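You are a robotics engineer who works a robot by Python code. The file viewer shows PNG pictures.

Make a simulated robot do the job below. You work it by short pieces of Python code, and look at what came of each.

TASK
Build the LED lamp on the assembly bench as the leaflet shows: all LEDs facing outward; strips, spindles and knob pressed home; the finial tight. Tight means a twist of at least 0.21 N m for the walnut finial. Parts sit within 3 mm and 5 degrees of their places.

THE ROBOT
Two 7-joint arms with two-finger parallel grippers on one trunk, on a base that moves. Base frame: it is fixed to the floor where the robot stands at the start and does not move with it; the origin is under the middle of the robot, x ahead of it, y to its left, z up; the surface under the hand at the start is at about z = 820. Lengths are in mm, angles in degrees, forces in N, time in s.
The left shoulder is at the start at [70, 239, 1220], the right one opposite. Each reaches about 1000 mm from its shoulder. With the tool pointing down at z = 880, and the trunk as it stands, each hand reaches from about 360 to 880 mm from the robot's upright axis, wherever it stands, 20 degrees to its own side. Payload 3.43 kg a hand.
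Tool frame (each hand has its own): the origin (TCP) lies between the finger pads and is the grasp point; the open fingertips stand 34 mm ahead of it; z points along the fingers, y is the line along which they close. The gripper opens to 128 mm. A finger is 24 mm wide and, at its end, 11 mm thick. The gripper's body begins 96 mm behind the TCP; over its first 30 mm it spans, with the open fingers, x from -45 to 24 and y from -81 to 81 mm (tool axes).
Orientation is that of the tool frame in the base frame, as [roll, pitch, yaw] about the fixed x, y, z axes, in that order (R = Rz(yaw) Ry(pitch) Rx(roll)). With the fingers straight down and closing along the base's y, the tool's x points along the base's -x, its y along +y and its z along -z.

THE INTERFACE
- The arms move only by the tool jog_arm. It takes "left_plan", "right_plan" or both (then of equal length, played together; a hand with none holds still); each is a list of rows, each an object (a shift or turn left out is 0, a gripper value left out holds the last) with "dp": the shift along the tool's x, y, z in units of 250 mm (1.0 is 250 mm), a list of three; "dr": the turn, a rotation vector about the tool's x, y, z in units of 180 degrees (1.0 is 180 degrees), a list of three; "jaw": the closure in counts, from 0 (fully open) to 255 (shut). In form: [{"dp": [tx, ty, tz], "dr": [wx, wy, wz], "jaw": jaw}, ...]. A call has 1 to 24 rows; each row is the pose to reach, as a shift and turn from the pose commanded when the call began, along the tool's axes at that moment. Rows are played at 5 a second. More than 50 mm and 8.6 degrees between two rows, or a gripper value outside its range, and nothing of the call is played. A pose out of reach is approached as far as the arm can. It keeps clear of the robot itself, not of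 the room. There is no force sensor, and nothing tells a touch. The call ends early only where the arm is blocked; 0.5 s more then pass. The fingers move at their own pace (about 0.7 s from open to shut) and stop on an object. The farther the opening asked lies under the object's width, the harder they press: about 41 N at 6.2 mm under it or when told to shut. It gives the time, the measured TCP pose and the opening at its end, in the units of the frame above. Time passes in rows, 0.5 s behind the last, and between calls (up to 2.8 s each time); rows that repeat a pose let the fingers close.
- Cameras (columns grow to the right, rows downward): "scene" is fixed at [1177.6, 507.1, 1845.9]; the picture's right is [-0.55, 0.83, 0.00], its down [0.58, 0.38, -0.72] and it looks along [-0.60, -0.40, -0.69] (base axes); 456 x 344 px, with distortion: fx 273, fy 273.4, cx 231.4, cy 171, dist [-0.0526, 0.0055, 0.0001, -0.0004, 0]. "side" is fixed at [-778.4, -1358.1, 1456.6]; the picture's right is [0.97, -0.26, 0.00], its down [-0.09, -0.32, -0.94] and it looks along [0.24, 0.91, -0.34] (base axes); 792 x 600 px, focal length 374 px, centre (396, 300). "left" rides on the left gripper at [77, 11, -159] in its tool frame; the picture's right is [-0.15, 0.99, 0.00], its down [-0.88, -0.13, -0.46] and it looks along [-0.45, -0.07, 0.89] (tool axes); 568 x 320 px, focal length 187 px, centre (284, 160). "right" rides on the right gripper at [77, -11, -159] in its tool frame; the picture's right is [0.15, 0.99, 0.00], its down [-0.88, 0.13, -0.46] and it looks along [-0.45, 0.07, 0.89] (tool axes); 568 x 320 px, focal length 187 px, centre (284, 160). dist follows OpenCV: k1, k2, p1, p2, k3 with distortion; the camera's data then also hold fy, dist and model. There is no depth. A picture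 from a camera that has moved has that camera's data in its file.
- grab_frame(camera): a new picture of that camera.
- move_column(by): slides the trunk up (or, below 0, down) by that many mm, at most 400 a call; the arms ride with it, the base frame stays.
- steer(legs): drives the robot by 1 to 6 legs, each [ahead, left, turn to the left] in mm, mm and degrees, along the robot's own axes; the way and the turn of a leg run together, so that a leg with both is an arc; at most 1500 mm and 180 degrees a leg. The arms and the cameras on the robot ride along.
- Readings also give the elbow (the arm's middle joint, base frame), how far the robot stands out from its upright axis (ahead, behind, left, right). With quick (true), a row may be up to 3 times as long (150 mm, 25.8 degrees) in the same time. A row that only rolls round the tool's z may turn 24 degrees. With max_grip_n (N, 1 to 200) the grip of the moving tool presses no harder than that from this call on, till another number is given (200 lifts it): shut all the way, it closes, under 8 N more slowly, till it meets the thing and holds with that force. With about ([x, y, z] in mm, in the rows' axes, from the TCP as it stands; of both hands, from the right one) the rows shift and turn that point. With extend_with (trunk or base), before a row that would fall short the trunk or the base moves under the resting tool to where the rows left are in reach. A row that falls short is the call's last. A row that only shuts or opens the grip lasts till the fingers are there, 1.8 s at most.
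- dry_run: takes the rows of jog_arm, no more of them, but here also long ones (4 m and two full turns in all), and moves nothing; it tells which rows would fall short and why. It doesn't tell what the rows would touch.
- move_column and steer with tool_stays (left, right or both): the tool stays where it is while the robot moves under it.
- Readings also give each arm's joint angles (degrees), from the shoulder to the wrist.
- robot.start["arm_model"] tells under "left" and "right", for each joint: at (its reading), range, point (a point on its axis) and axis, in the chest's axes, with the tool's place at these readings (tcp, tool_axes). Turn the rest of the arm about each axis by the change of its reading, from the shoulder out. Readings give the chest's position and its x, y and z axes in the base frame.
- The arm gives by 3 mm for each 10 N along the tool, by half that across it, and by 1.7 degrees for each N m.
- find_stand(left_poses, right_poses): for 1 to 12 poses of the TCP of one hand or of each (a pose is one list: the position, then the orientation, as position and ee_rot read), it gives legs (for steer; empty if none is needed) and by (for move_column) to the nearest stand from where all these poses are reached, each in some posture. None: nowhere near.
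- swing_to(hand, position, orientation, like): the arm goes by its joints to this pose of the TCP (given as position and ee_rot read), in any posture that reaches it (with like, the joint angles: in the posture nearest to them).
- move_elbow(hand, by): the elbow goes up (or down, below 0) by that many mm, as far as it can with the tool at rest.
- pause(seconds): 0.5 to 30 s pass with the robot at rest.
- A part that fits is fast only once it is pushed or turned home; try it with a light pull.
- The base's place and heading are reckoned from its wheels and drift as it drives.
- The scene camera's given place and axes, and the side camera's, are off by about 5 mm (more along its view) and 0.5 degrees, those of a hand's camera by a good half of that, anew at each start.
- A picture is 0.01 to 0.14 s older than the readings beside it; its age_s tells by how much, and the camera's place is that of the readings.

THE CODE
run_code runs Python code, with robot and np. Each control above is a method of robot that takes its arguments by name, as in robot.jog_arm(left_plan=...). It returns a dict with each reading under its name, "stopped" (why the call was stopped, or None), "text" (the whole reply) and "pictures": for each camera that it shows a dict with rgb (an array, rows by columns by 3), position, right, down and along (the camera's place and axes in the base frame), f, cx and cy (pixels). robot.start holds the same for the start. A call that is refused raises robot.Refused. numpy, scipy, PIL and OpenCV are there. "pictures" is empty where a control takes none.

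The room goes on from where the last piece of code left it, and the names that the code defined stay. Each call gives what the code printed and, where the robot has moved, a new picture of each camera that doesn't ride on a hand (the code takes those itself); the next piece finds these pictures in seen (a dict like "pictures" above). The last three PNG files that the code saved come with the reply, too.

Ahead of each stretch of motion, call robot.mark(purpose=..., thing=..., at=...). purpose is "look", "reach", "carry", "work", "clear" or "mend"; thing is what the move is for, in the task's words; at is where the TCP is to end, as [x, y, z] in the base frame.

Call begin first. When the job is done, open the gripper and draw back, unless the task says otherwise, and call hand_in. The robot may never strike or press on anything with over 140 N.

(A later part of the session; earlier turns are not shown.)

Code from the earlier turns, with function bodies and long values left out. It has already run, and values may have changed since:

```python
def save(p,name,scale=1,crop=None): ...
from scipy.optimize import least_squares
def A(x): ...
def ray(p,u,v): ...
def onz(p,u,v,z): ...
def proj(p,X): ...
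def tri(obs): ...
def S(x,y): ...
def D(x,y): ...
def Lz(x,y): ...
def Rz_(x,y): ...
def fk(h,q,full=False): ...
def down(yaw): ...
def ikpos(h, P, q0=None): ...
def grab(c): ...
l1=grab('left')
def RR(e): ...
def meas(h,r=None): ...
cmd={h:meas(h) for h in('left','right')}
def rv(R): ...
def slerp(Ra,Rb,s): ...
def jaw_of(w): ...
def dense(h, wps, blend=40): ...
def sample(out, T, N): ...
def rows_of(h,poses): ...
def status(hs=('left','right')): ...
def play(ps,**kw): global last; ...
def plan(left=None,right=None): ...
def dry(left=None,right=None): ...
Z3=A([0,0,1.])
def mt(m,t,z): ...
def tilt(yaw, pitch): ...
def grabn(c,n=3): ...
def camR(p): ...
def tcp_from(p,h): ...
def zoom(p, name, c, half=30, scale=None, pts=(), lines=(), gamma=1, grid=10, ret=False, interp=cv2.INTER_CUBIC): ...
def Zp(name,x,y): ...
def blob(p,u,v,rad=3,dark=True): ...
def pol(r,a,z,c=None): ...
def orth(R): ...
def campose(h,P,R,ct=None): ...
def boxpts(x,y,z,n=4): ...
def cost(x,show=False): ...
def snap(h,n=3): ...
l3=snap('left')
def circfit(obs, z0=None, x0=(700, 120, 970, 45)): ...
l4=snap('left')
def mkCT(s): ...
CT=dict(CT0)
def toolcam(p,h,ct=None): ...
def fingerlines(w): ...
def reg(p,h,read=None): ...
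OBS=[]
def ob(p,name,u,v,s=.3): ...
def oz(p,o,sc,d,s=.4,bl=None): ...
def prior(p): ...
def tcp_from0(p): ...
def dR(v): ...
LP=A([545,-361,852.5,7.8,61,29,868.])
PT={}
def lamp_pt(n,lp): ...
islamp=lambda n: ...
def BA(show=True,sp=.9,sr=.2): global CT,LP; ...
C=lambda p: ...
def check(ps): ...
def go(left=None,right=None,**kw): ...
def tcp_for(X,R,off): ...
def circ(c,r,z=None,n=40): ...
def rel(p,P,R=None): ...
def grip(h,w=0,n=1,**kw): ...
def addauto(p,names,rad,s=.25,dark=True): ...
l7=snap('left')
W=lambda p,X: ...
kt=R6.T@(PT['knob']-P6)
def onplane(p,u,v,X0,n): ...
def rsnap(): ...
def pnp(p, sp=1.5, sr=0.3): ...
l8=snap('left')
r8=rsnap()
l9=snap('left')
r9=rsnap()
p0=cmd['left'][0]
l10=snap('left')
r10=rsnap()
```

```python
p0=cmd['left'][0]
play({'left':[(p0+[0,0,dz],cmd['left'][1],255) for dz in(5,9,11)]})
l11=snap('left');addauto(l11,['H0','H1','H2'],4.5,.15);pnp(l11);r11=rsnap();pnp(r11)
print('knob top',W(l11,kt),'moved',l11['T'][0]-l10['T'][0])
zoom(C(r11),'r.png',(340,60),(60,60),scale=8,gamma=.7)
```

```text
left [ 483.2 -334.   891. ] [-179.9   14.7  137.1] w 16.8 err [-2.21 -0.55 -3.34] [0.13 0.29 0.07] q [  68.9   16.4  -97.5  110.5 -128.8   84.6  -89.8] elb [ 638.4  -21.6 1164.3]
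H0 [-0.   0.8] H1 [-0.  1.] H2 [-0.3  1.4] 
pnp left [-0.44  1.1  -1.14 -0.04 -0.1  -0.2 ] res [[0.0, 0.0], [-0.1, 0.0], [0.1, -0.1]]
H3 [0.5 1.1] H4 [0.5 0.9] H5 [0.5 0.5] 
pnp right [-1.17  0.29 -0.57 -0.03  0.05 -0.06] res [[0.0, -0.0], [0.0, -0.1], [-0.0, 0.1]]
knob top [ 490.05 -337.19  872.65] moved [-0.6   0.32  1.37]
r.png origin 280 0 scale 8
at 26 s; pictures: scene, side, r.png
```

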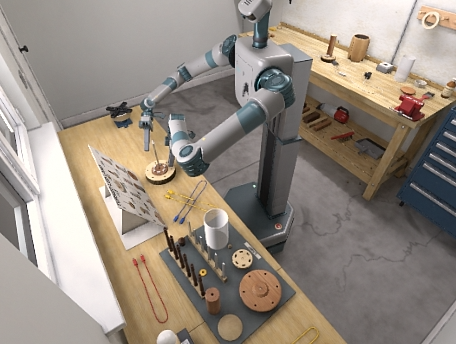

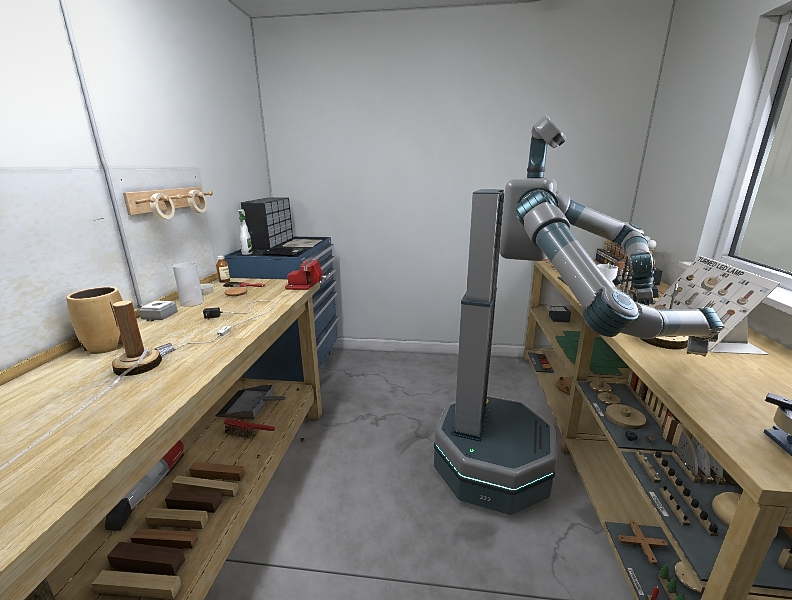

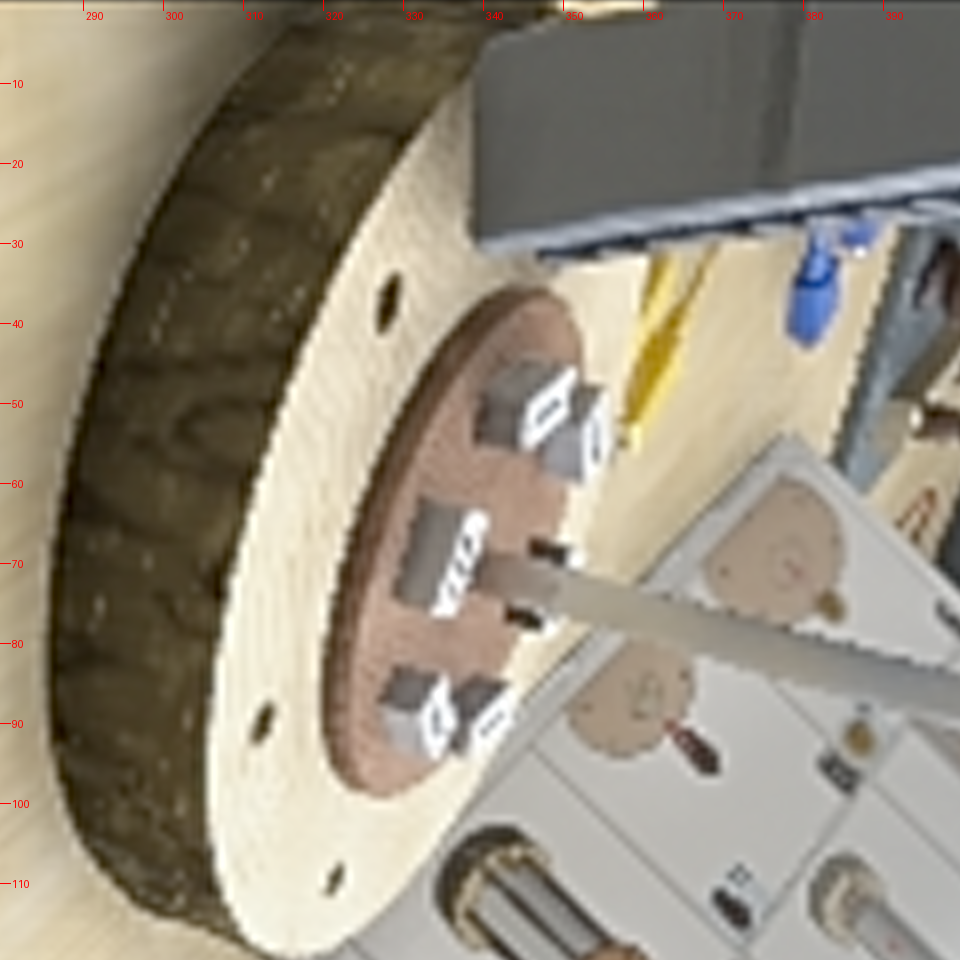

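```python
Rc_=down(15)
pre=A([938.5,270,1012])
robot.mark(purpose='clear',thing='brass knob',at=list(cmd['left'][0]+[0,0,40]))
play({'left':[(cmd['left'][0]-[0,0,2],cmd['left'][1],jaw_of(30))]})
robot.mark(purpose='reach',thing='core',at=list(pre))
go(left=[dict(p=cmd['left'][0]+[-2,2,45],b=20),dict(p=[570,-170,1050],R=tilt(-30,6),w=45,b=100),dict(p=[915,255,1085],R=Rc_,w=58,b=45),dict(p=pre)])
l12=snap('left');r12=rsnap();pnp(r12)
save(l12,'l.png',2.5)
zoom(C(r12),'r.png',(350,22),(25,22),lines=[circ(PT['shaftb'],9,853),circ(PT['shaftb'],9,868.5),circ(PT['shaftb'],7,871.3)],gamma=.8)
c_=dict(campose('left',*prior(l12),CT),rgb=l12['rgb'])
zoom(c_,'l1.png',(240,110),(110,90),scale=6,pts=[PT[n] for n in PT])
```

```text
left [ 483.6 -334.1  890.4] [-179.9   14.6  136.9] w 29.7 err [-1.81 -0.65 -1.94] [ 0.2   0.36 -0.13] q [  68.8   16.4  -97.6  110.3 -128.7   84.6  -90. ] elb [ 638.4  -21.6 1164.3]
left [ 938.1  268.2 1010.7] [ 179.7   -0.2 -164.9] w 58.6 err [-0.4 -1.8 -1.3] [0.24 0.27 0.1 ] q [  73.5   74.2  -78.8   63.9  -92.    84.  -140.3] elb [ 619.3  379.3 1287.9]
H3 [-0.3  0.3] H4 [-0.2  0.5] H5 [-0.1  0.3] 
pnp right [ 0.08  0.68 -0.23  0.06  0.04 -0.04] res [[0.0, 0.1], [-0.0, -0.1], [0.0, 0.0]]
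r.png origin 325 0 scale 20
l1.png origin 130 20 scale 6
at 32 s; pictures: scene, side, l.png, r.png, l1.png
```

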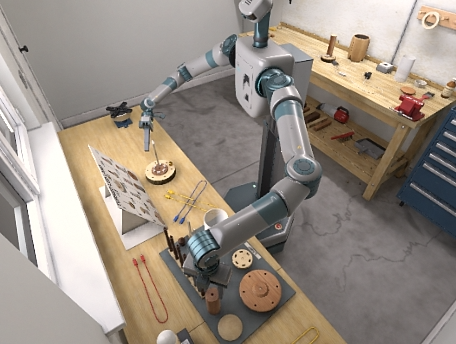

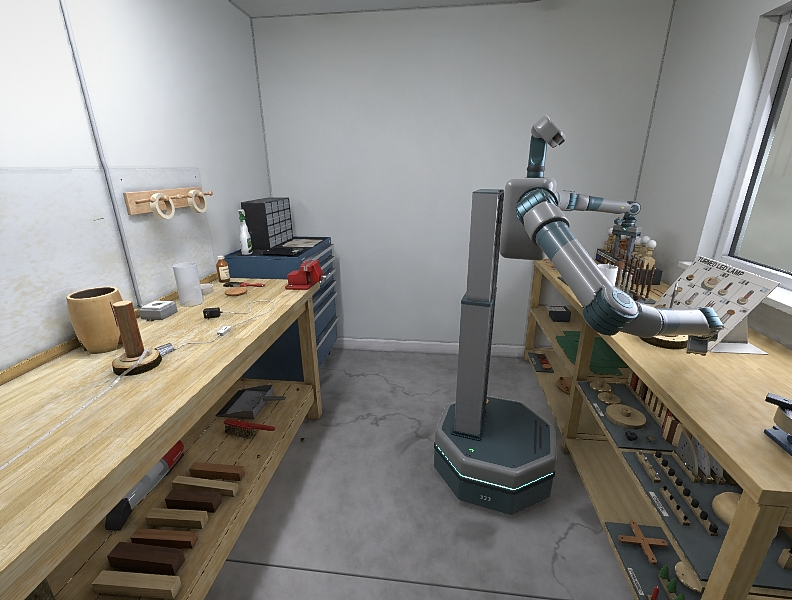

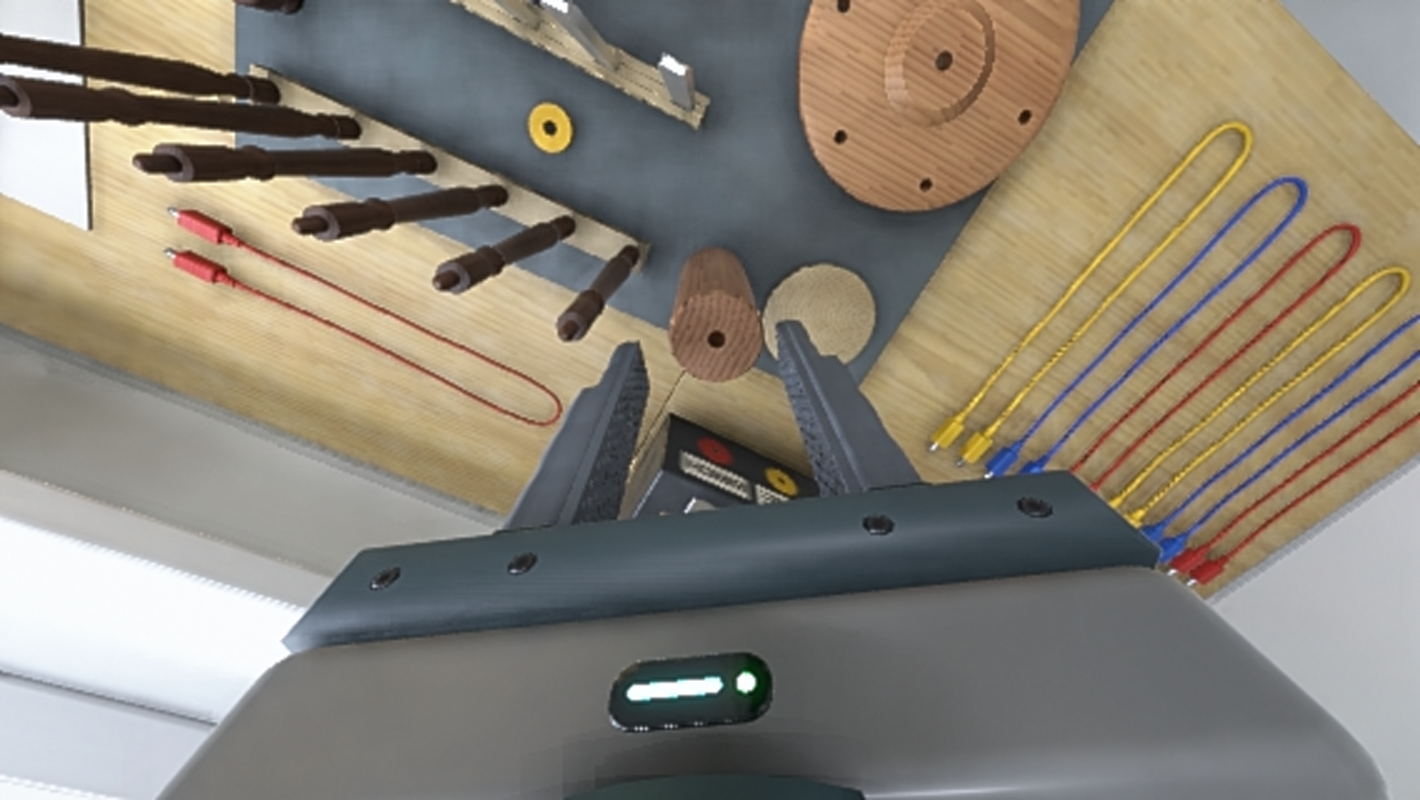

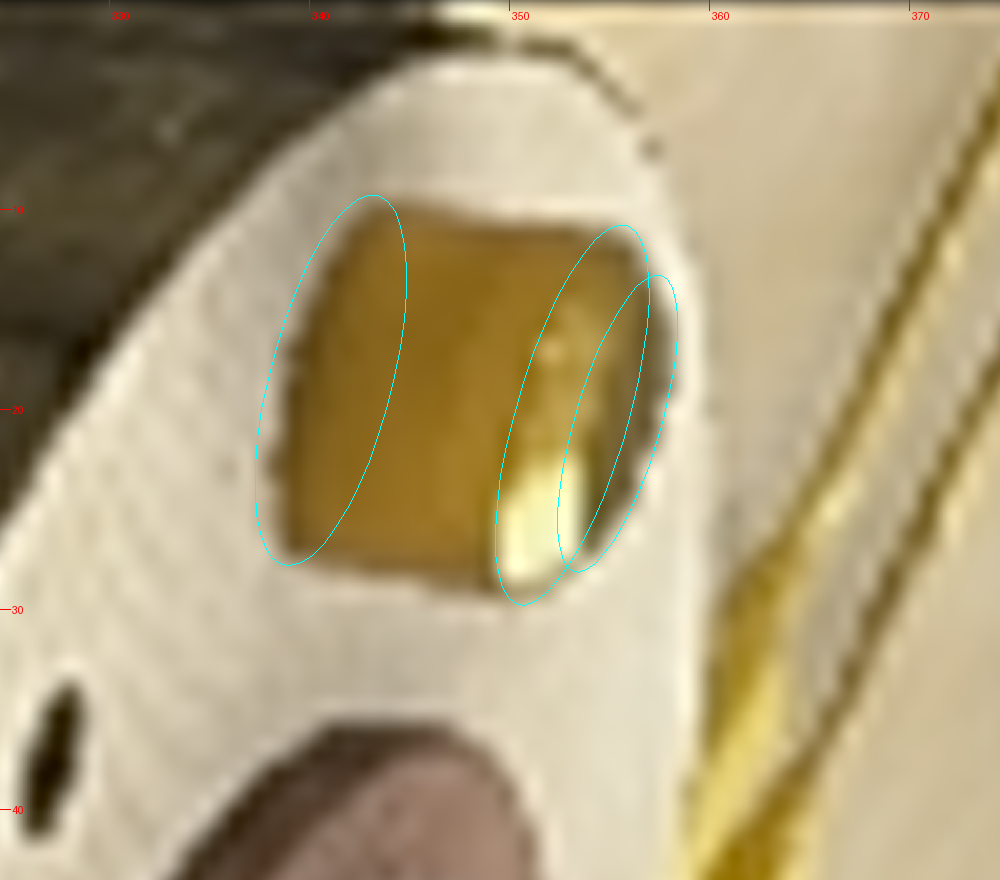

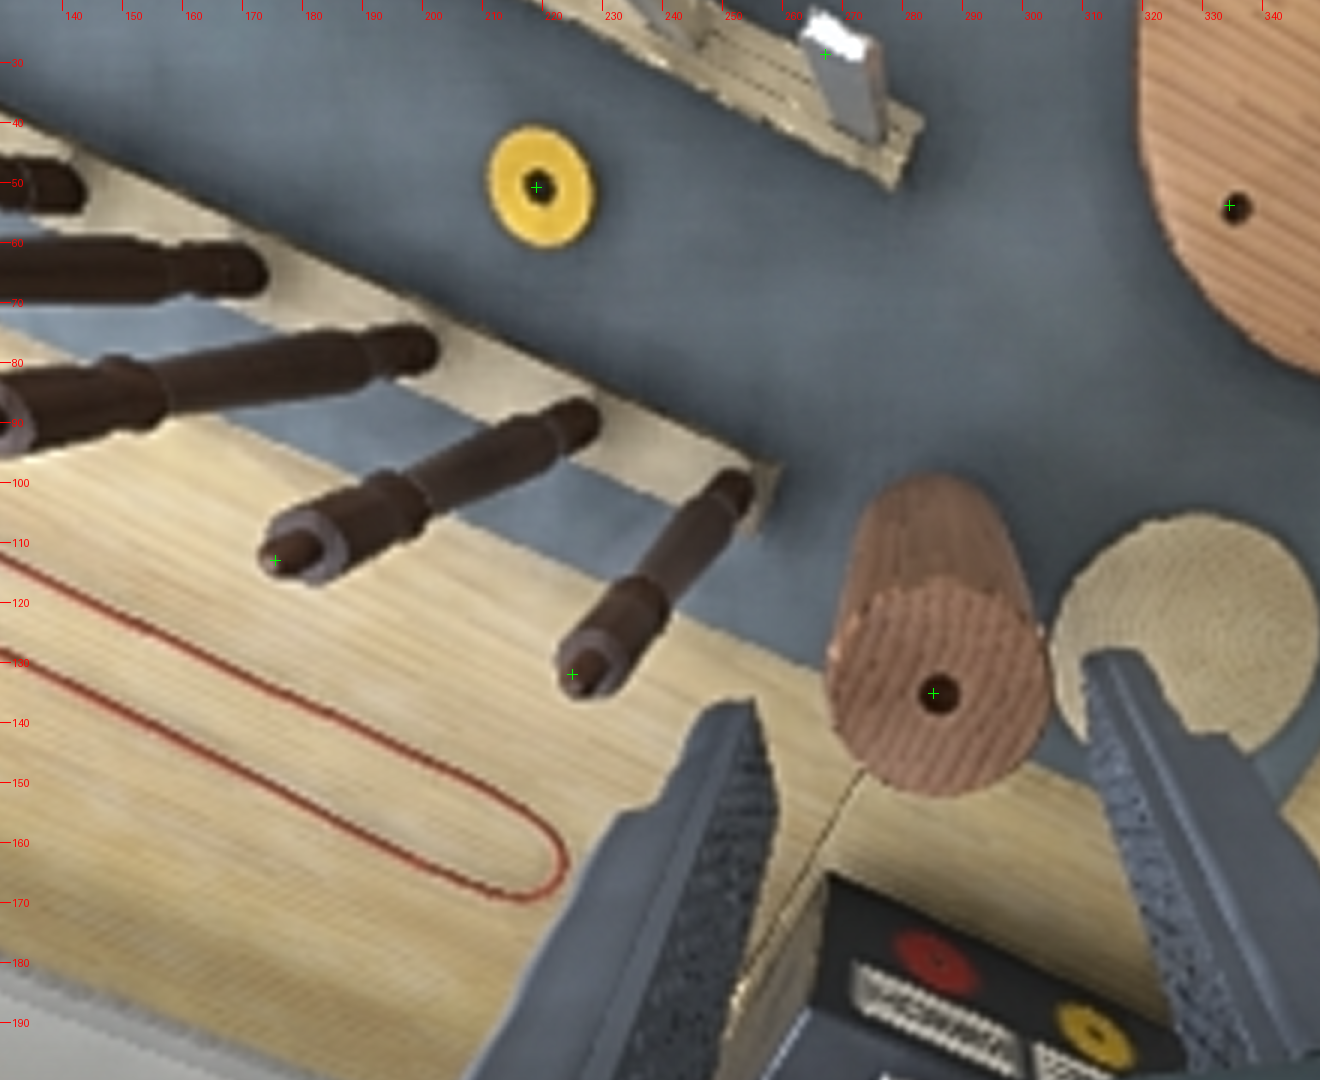

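```python
addauto(l12,['T1','T2','T3'],4,.15);addauto(l12,['T','core'],5,.15)
oz(l12,(130,20),6,dict(washer=(541,187),sp5=(273,558),sp6=(579,683),st6=(833,34)),.5)
oz(l12,(0,0),2.5,dict(sp4=(298,224),sp3=(138,161)),.7)
OBS[:]=[(o[:4]+(2.,) if o[1] in('st6','st5','st4') and o[0] in(l3['id'],l1['id']) else o) for o in OBS]
BA()
from scipy.ndimage import map_coordinates,gaussian_filter
def edge(p,uv,nrm,rng=2.5,pol=0,wt=None):
    # sub-pixel edge offsets along the normals; pol>0: brighter toward +normal
    im=np.asarray(p['rgb']).astype(float);s=np.arange(-rng-.5,rng+.51,.125);out=[];st=[]
    for q,n in zip(uv,nrm):
        t=A([-n[1],n[0]]);pr=0
        for k in(-.5,0,.5):
            xy=q+k*t+s[:,None]*n;pr=pr+np.stack([map_coordinates(im[...,c],[xy[:,1],xy[:,0]],order=1,mode='nearest') for c in range(3)],1)/3
        d=pr[8:]-pr[:-8];ss=s[4:-4]
        g=np.linalg.norm(d,axis=1) if pol==0 and wt is None else np.clip((d@(A(wt) if wt is not None else np.ones(3)/1.73))*(pol or 1),0,None)
        i=np.argmax(g*np.exp(-ss**2/(2*(1.5*rng)**2)));m=np.abs(ss-ss[i])<=1.0;w=np.clip(g[m]-.4*g[i],0,None)
        out.append((ss[m]*w).sum()/max(w.sum(),1e-9));st.append(g[i])
    return A(out),A(st)
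def fitcurves(fn,x0,rng=(2.5,1.5,1.2),minst=10,pri=None,show=True):
    # fn(x) -> list of (cam, 3D polyline[, pol[, wt]]); fits x to image edges
    x=A(x0)
    for r_ in rng:
        D=[]
        for cv in fn(x):
            c,X=cv[:2];uv=proj(c,X);t=np.gradient(uv,axis=0);t/=np.linalg.norm(t,axis=1)[:,None];n=np.stack([-t[:,1],t[:,0]],1)
            o,st=edge(c,uv,n,r_,*cv[2:]);D.append((uv+o[:,None]*n,n,(st>minst)&(uv[:,0]>1)&(uv[:,0]<566)&(uv[:,1]>1)&(uv[:,1]<318)))
        def f(y,sep=False):
            e=[(((proj(cv[0],cv[1])-q)*n).sum(1))[m] for cv,(q,n,m) in zip(fn(y),D)]
            if sep: return e
            return np.r_[np.concatenate(e),(y-A(x0))/A(pri)*.4 if pri is not None else []]
        o=least_squares(f,x,loss='soft_l1',f_scale=.3);x=o.x
    if show: print('fit',x,[(len(e),round(float(np.median(e)),2),round(float(np.std(e)),2)) if len(e) else None for e in f(x,True)])
    return x
def arc(c,r,z,a0,a1,n=24):
    a=np.radians(np.linspace(a0,a1,n));return np.stack([c[0]+r*np.cos(a),c[1]+r*np.sin(a),np.full(n,z)],1)
def sil(c,a,b,r,n=24):
    # the two outline lines of a cylinder from a to b
    a,b=A(a),A(b);u=(b-a)/np.linalg.norm(b-a);v=c['position']-a;v-=u*(v@u);d=np.linalg.norm(v);v/=d;w=np.cross(u,v)
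    return [np.linspace(a,b,n)+r*(v*r/d+s*w*np.sqrt(1-(r/d)**2)) for s in(1,-1)]
def az(c,X): return np.degrees(np.arctan2(*(c['position']-A(X))[1::-1]))
def fn(x):
    o=[]
    for p in(l12,l4,l3):
        c=C(p);o+=[(c,s) for s in sil(c,[x[0],x[1],x[4]+10],[x[0],x[1],x[2]-5],x[3])]
        a=az(c,x[:3]);o+=[(c,arc(x,x[3],x[2],a+100,a+260)),(c,arc(x,x[3],x[4],a-70,a+70))]
    return o
xc=fitcurves(fn,[*PT['core'],21,828])
zoom(C(l12),'l.png',PT['core'],45,lines=[cv[1] for cv in fn(xc)[:4]])
```

```text
Traceback (most recent call last):
  File "code34", line 2, in <module>
    addauto(l12,['T1','T2','T3'],4,.15);addauto(l12,['T','core'],5,.15)
    ~~~~~~~^^^^^^^^^^^^^^^^^^^^^^^^^^^^
  File "code25", line 7, in addauto
    _,u,v=blob(p,u0,v0,rad,dark);ob(p,n,u,v,s);print(n,np.round([u-u0,v-v0],1),end=' ')
          ~~~~^^^^^^^^^^^^^^^^^^
  File "code10", line 34, in blob
    bg=np.median(w[(rr>rad)&(rr<rad+1.5)]);d=(bg-w) if dark else (w-bg)
                 ~^^^^^^^^^^^^^^^^^^^^^^^
IndexError: boolean index did not match indexed array along axis 0; size of axis is 0 but size of corresponding boolean axis is 13
at 32 s; pictures: none, as the robot has not moved
```

```python
addauto(l12,['T2','T3'],4,.15);addauto(l12,['T','core'],5,.15)
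oz(l12,(130,20),6,dict(washer=(541,187),sp5=(273,558),sp6=(579,683),st6=(833,34)),.5)
oz(l12,(0,0),2.5,dict(sp4=(298,224),sp3=(138,161)),.7)
OBS[:]=[(o[:4]+(2.,) if o[1] in('st6','st5','st4') and o[0] in(l3['id'],l1['id']) else o) for o in OBS]
BA()
from scipy.ndimage import map_coordinates,gaussian_filter
def edge(p,uv,nrm,rng=2.5,pol=0,wt=None):
    # sub-pixel edge offsets along the normals; pol>0: brighter toward +normal
    im=np.asarray(p['rgb']).astype(float);s=np.arange(-rng-.5,rng+.51,.125);out=[];st=[]
    t=np.stack([-nrm[:,1],nrm[:,0]],1);xy=uv[:,None,None,:]+A([-.5,0,.5])[None,:,None,None]*t[:,None,None,:]+s[None,None,:,None]*nrm[:,None,None,:]
    PR=np.stack([map_coordinates(im[...,c],[xy[...,1],xy[...,0]],order=1,mode='nearest') for c in range(3)],-1).mean(1)
    for pr in PR:
        d=pr[8:]-pr[:-8];ss=s[4:-4]
        g=np.linalg.norm(d,axis=1) if pol==0 and wt is None else np.clip((d@(A(wt) if wt is not None else np.ones(3)/1.73))*(pol or 1),0,None)
        i=np.argmax(g*np.exp(-ss**2/(2*(1.5*rng)**2)));m=np.abs(ss-ss[i])<=1.0;w=np.clip(g[m]-.4*g[i],0,None)
        out.append((ss[m]*w).sum()/max(w.sum(),1e-9));st.append(g[i])
    return A(out),A(st)
def fitcurves(fn,x0,rng=(2.5,1.5,1.5),minst=10,pri=None,show=True):
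    # fn(x) -> list of (cam, 3D polyline[, pol[, wt]]); fits x to image edges
    x=A(x0)
    for r_ in rng:
        D=[]
        for cv in fn(x):
            c,X=cv[:2];uv=proj(c,X);t=np.gradient(uv,axis=0);t/=np.linalg.norm(t,axis=1)[:,None];n=np.stack([-t[:,1],t[:,0]],1)
            o,st=edge(c,uv,n,r_,*cv[2:]);D.append((uv+o[:,None]*n,n,(st>minst)&(uv[:,0]>1)&(uv[:,0]<566)&(uv[:,1]>1)&(uv[:,1]<318)))
        def f(y,sep=False):
            e=[(((proj(cv[0],cv[1])-q)*n).sum(1))[m] for cv,(q,n,m) in zip(fn(y),D)]
            if sep: return e
            return np.r_[np.concatenate(e),(y-A(x0))/A(pri)*.4 if pri is not None else []]
        o=least_squares(f,x,loss='soft_l1',f_scale=.3);x=o.x
    if show: print('fit',x,[(len(e),round(float(np.median(e)),2),round(float(np.std(e)),2)) if len(e) else None for e in f(x,True)])
    return x
def arc(c,r,z,a0,a1,n=24):
    a=np.radians(np.linspace(a0,a1,n));return np.stack([c[0]+r*np.cos(a),c[1]+r*np.sin(a),np.full(n,z)],1)
def sil(c,a,b,r,n=24):
    # the two outline lines of a cylinder from a to b
    a,b=A(a),A(b);u=(b-a)/np.linalg.norm(b-a);v=c['position']-a;v-=u*(v@u);d=np.linalg.norm(v);v/=d;w=np.cross(u,v)
    return [np.linspace(a,b,n)+r*(v*r/d+s*w*np.sqrt(1-(r/d)**2)) for s in(1,-1)]
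def az(c,X): return np.degrees(np.arctan2(*(c['position']-A(X))[1::-1]))
def fn(x):
    o=[]
    for p in(l12,l4,l3):
        c=C(p);o+=[(c,s) for s in sil(c,[x[0],x[1],x[4]+10],[x[0],x[1],x[2]-5],x[3])]
        a=az(c,x[:3]);o+=[(c,arc(x,x[3],x[2],a+100,a+260)),(c,arc(x,x[3],x[4],a-70,a+70))]
    return o
xc=fitcurves(fn,[*PT['core'],21,828])
zoom(C(l12),'l.png',PT['core'],45,lines=[cv[1] for cv in fn(xc)[:4]])
```

```text
T2 [1.1 0.5] T3 [1.2 0.3] 
T [1.3 1.3] core [0.9 0.2] 
cost 59.16800037247602 306
he [ 1.04 -1.04 -0.35 -0.28  0.41 -0.03  0.37  1.7   3.27 -0.19  0.14  0.23] 
 sd [0.42 0.43 0.54 0.11 0.1  0.08 0.63 0.54 0.82 0.13 0.13 0.12]
lamp [ 548.76 -361.99  852.98    8.09   60.71   29.04  867.71] [0.46 0.34 0.5  0.09 0.1  0.17 0.55]
0 left [-0.29 -0.03  1.43 -0.03  0.15  0.03] rms 0.35 []
1 right [ 0.2  -0.12 -0.73 -0.11 -0.04  0.04] rms 0.2 []
2 left [ 0.43 -0.48  0.48 -0.04 -0.2  -0.04] rms 0.17 []
3 left [ 0.23 -0.13 -0.12 -0.05  0.02 -0.04] rms 0.31 []
4 right [ 0.72 -0.34  0.07  0.06 -0.14 -0.24] rms 0.27 []
5 left [-0.34  0.61  0.18  0.    0.09  0.11] rms 0.11 []
6 left [-0.45 -0.11 -0.8   0.1  -0.11  0.05] rms 0.16 []
7 left [-0.49 -0.15  0.01  0.02  0.08  0.01] rms 0.24 []
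8 right [-0.12 -0.01  0.03 -0.07  0.03  0.04] rms 0.17 []
9 left [ 0.63 -0.21  1.03 -0.01 -0.14  0.06] rms 0.03 []
10 right [ 0.01 -0.27 -0.02 -0.01 -0.04  0.01] rms 0.04 []
11 left [-0.16  0.7  -0.38  0.03  0.01  0.07] rms 0.03 []
12 right [ 0.07  0.07 -0.04 -0.01 -0.05 -0.04] rms 0.07 []
13 left [ 0.63  0.31  1.05  0.01 -0.14 -0.05] rms 0.04 []
14 right [-0.09 -0.29  0.18  0.02 -0.01  0.04] rms 0.08 []
15 left [-0.39  0.64 -1.03 -0.01  0.02 -0.15] rms 0.08 []
16 right [-0.74  0.11 -0.54 -0.04  0.06 -0.  ] rms 0.06 []
17 left [-0.02 -0.65 -0.71 -0.08 -0.04  0.11] rms 0.08 []
18 right [ 0.19  0.36 -0.08  0.04  0.03 -0.01] rms 0.06 []
D [729.63 258.01 851.05] [0.65 0.55 1.04]
Da [702.24 266.86 851.33] [0.66 0.54 1.11]
Db [723.55 286.22 851.06] [0.66 0.55 1.04]
Dc [751.19 277.58 851.46] [0.69 0.56 1.03]
Dd [757.49 249.2  851.78] [0.71 0.56 1.1 ]
De [735.93 229.65 851.66] [0.67 0.55 1.08]
Df [708.37 238.55 851.17] [0.6  0.52 0.97]
T [798.97 377.66 865.58] [0.77 0.74 1.12]
T1 [780.54 319.57 858.69] [0.74 0.6  1.05]
T2 [839.99 332.78 858.84] [0.78 0.66 1.07]
T3 [858.32 390.75 858.95] [0.87 0.82 1.2 ]
core [937.36 270.76 955.77] [0.89 0.63 1.1 ]
knob [688.46 200.73 846.08] [0.59 0.57 1.06]
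label [659.86 222.24 827.7 ] [0.61 0.57 1.19]
leafBL [780.55 -95.32 821.54] [1.14 0.92 1.27]
pin [672.13  72.76 825.29] [1.56 1.46 5.7 ]
plugA [736.82 -66.83 826.31] [1.31 1.38 2.96]
plugB [743.86 -97.06 827.42] [1.36 1.5  2.93]
rodtop [ 548.7  -359.74 1049.02] [0.9  1.14 0.83]
shaftb [ 490.57 -338.24  853.37] [0.53 0.47 0.63]
shaftt [ 490.8  -337.99  864.72] [0.55 0.51 0.62]
sp3 [ 882.71   83.84 1007.95] [0.93 1.12 1.21]
sp4 [ 896.03  126.35 1006.73] [0.91 0.75 0.98]
sp5 [ 909.92  169.64 1007.34] [0.91 0.65 0.95]
sp6 [ 923.62  212.83 1007.39] [0.97 0.62 1.01]
st1 [766.82  25.65 959.5 ] [1.18 1.05 1.69]
st2 [780.76  68.31 959.78] [1.27 1.11 1.77]
st3 [797.18 112.34 953.97] [5.8  3.39 8.4 ]
st4 [806.04 154.83 958.33] [1.86 1.11 2.63]
st5 [819.8  197.97 958.68] [1.93 0.81 2.57]
st6 [831.67 240.76 960.71] [0.72 0.6  1.13]
trayc [586.66  52.07 822.89] [0.68 0.74 1.27]
washer [855.69 158.09 832.49] [1.   0.8  1.78]
fit [937.67 270.72 954.98  23.24 829.44] [(24, -0.13, 0.19), (24, 0.37, 0.3), (24, 0.25, 0.54), (24, 0.17, 0.24), (24, 0.15, 0.34), (24, -0.01, 0.37), (24, -0.06, 0.38), (23, 0.0, 0.31), (24, -0.14, 0.4), (24, 0.01, 0.26), (24, -0.09, 0.57), (24, -0.08, 0.63)]
l.png origin 241 90 scale 11
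at 32 s; pictures: l.png
```

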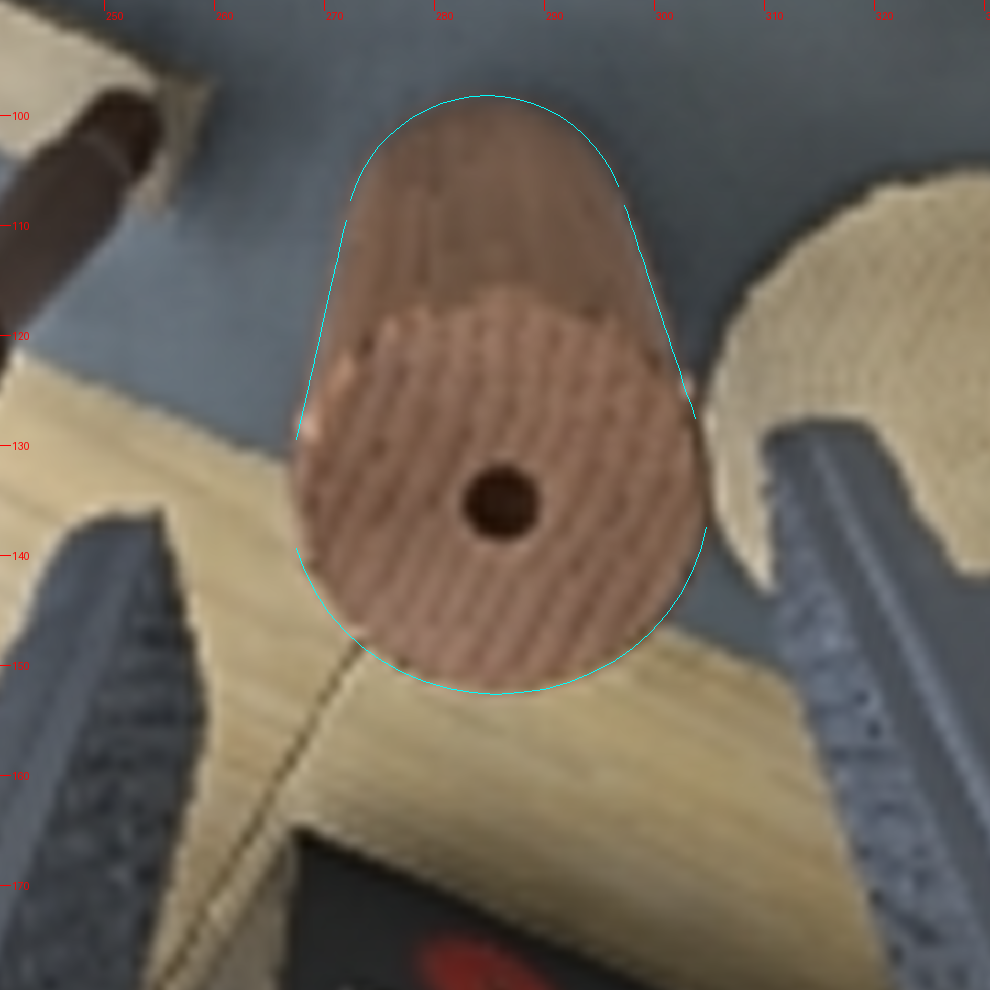

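```python
Pg,Rg=rel(l12,[937.5,270.75,959],down(15))
robot.mark(purpose='reach',thing='core',at=list(Pg))
go(left=[dict(p=Pg+[0,0,25],R=Rg,v=28),dict(p=Pg,v=18)])
grip('left',0)
l13=snap('left');addauto(l13,['T2','T3'],4.5,.15);addauto(l13,['washer'],4,.4);pnp(l13)
P,R=l13['T'];ctop=R.T@(PT['core']-P);cax=R.T@Z3;print(ctop,cax)
zoom(C(l13),'l.png',(284,140),50,pts=[PT['core']],lines=[circ(xc,23.1,955.5),circ(xc,23.1,828.5)])
```

```text
left [938.6 270.6 958. ] [ 180.     0.1 -165.4] w 58.6 err [ 0.95 -1.9  -1.7 ] [ 0.08  0.05 -0.22] q [  68.1   73.   -79.5   61.9  -90.7   77.5 -141.7] elb [ 618.   375.3 1271.2]
left [938.8 270.2 958.2] [ 179.8   -0.1 -165.4] w 45.7 err [ 1.15 -2.3  -1.5 ] [ 0.22  0.29 -0.22] q [  68.2   72.7  -79.5   61.5  -90.8   77.9 -141.9] elb [ 621.6  369.8 1267.3]
T2 [1.1 0.8] T3 [1.1 0.6] 
washer [1.6 0.4] 
pnp left [-0.49 -1.19  0.26 -0.2   0.03  0.02] res [[0.1, -0.1], [-0.1, 0.1], [-0.1, 0.2]]
[0.35 0.71 3.88] [ 0. -0. -1.]
l.png origin 234 90 scale 10
at 35 s; pictures: scene, side, l.png
```

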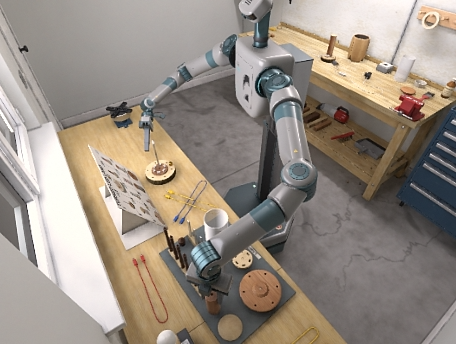

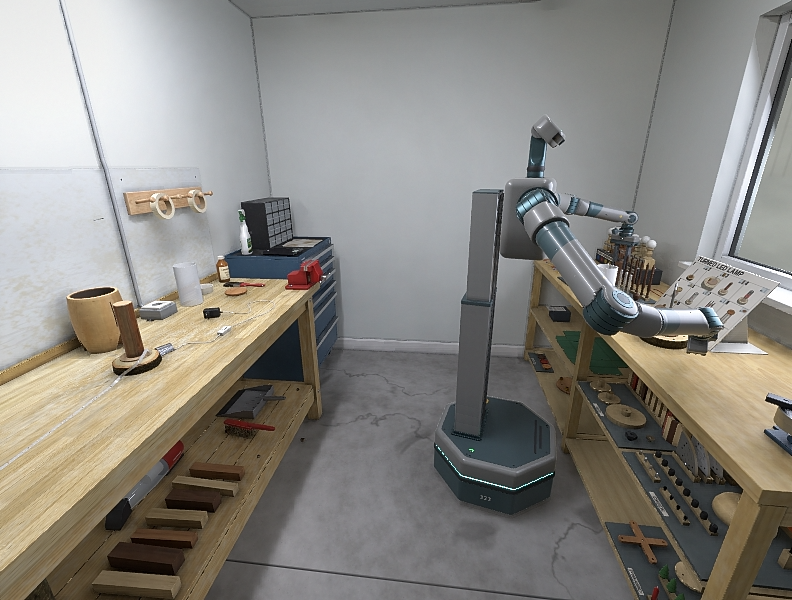

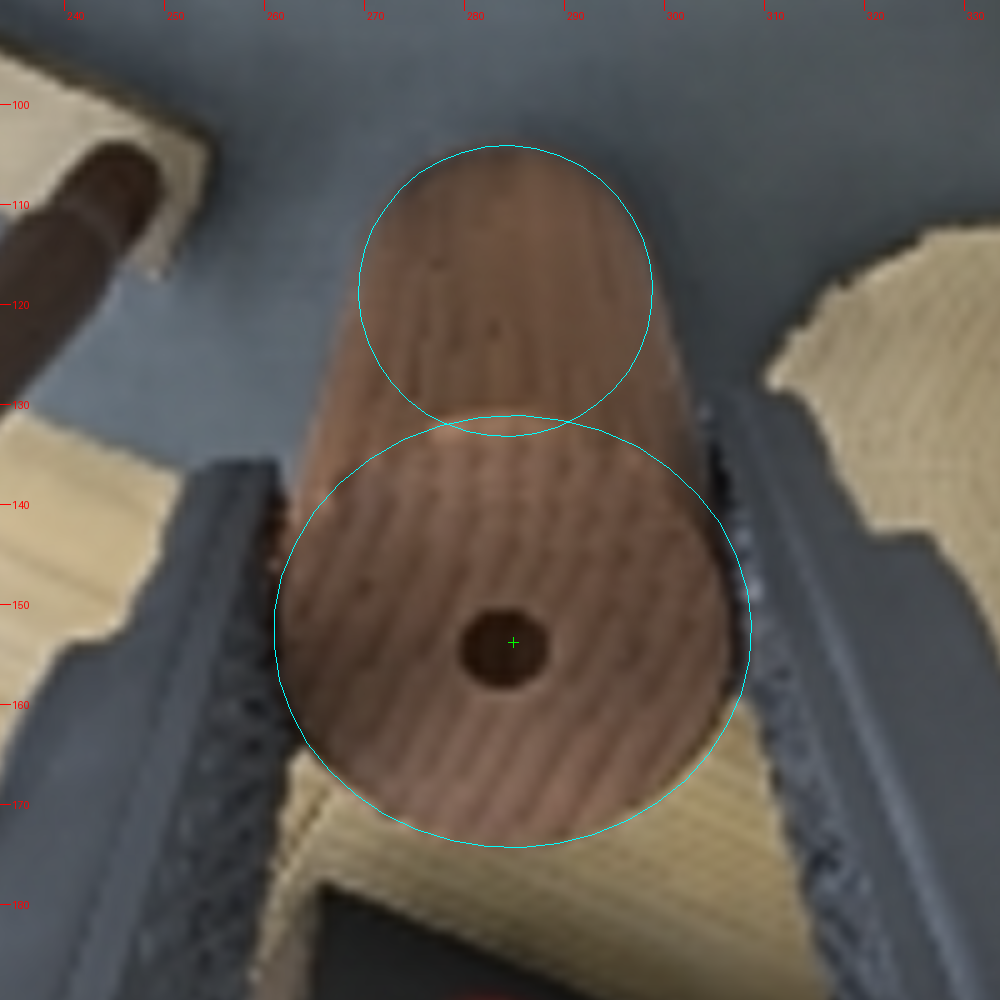

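```python
Pt=A([549.6,-361.5,1190.5]);p0=cmd['left'][0]
robot.mark(purpose='carry',thing='core',at=list(Pt))
go(left=[dict(p=p0+[0,0,40],v=30,b=15),dict(p=p0+[0,0,215],b=60),dict(p=Pt+[12,18,22],R=down(-48),b=25),dict(p=Pt,v=20)])
l14=snap('left');r14=rsnap();pnp(r14)
save(l14,'l.png',2.5)
c_=dict(campose('left',*prior(l14),CT),rgb=l14['rgb'])
zoom(c_,'l1.png',(284,115),55,pts=[lamp_pt(a+str(k),LP) for a in'HS' for k in range(6)])
zoom(C(r14),'r.png',(500,110),(68,50),scale=9,lines=[[LP[:3],[LP[0],LP[1],1049]]])
```

```text
left [ 548.5 -362.4 1186.8] [179.9  -0.4 131.8] w 45.7 err [-1.1 -0.9 -3.7] [ 0.36  0.19 -0.2 ] q [  96.4   15.1  -82.3   93.8  -83.1   99.  -113.3] elb [ 655.3  -43.5 1369.8]
H3 [0.6 0.1] H4 [0.5 0.2] H5 [0.5 0. ] 
pnp right [-0.25 -0.06 -0.5  -0.08  0.02 -0.06] res [[-0.0, 0.0], [0.1, -0.0], [-0.0, 0.1]]
l1.png origin 229 60 scale 9
r.png origin 432 60 scale 9
at 41 s; pictures: scene, side, l.png, l1.png, r.png
```

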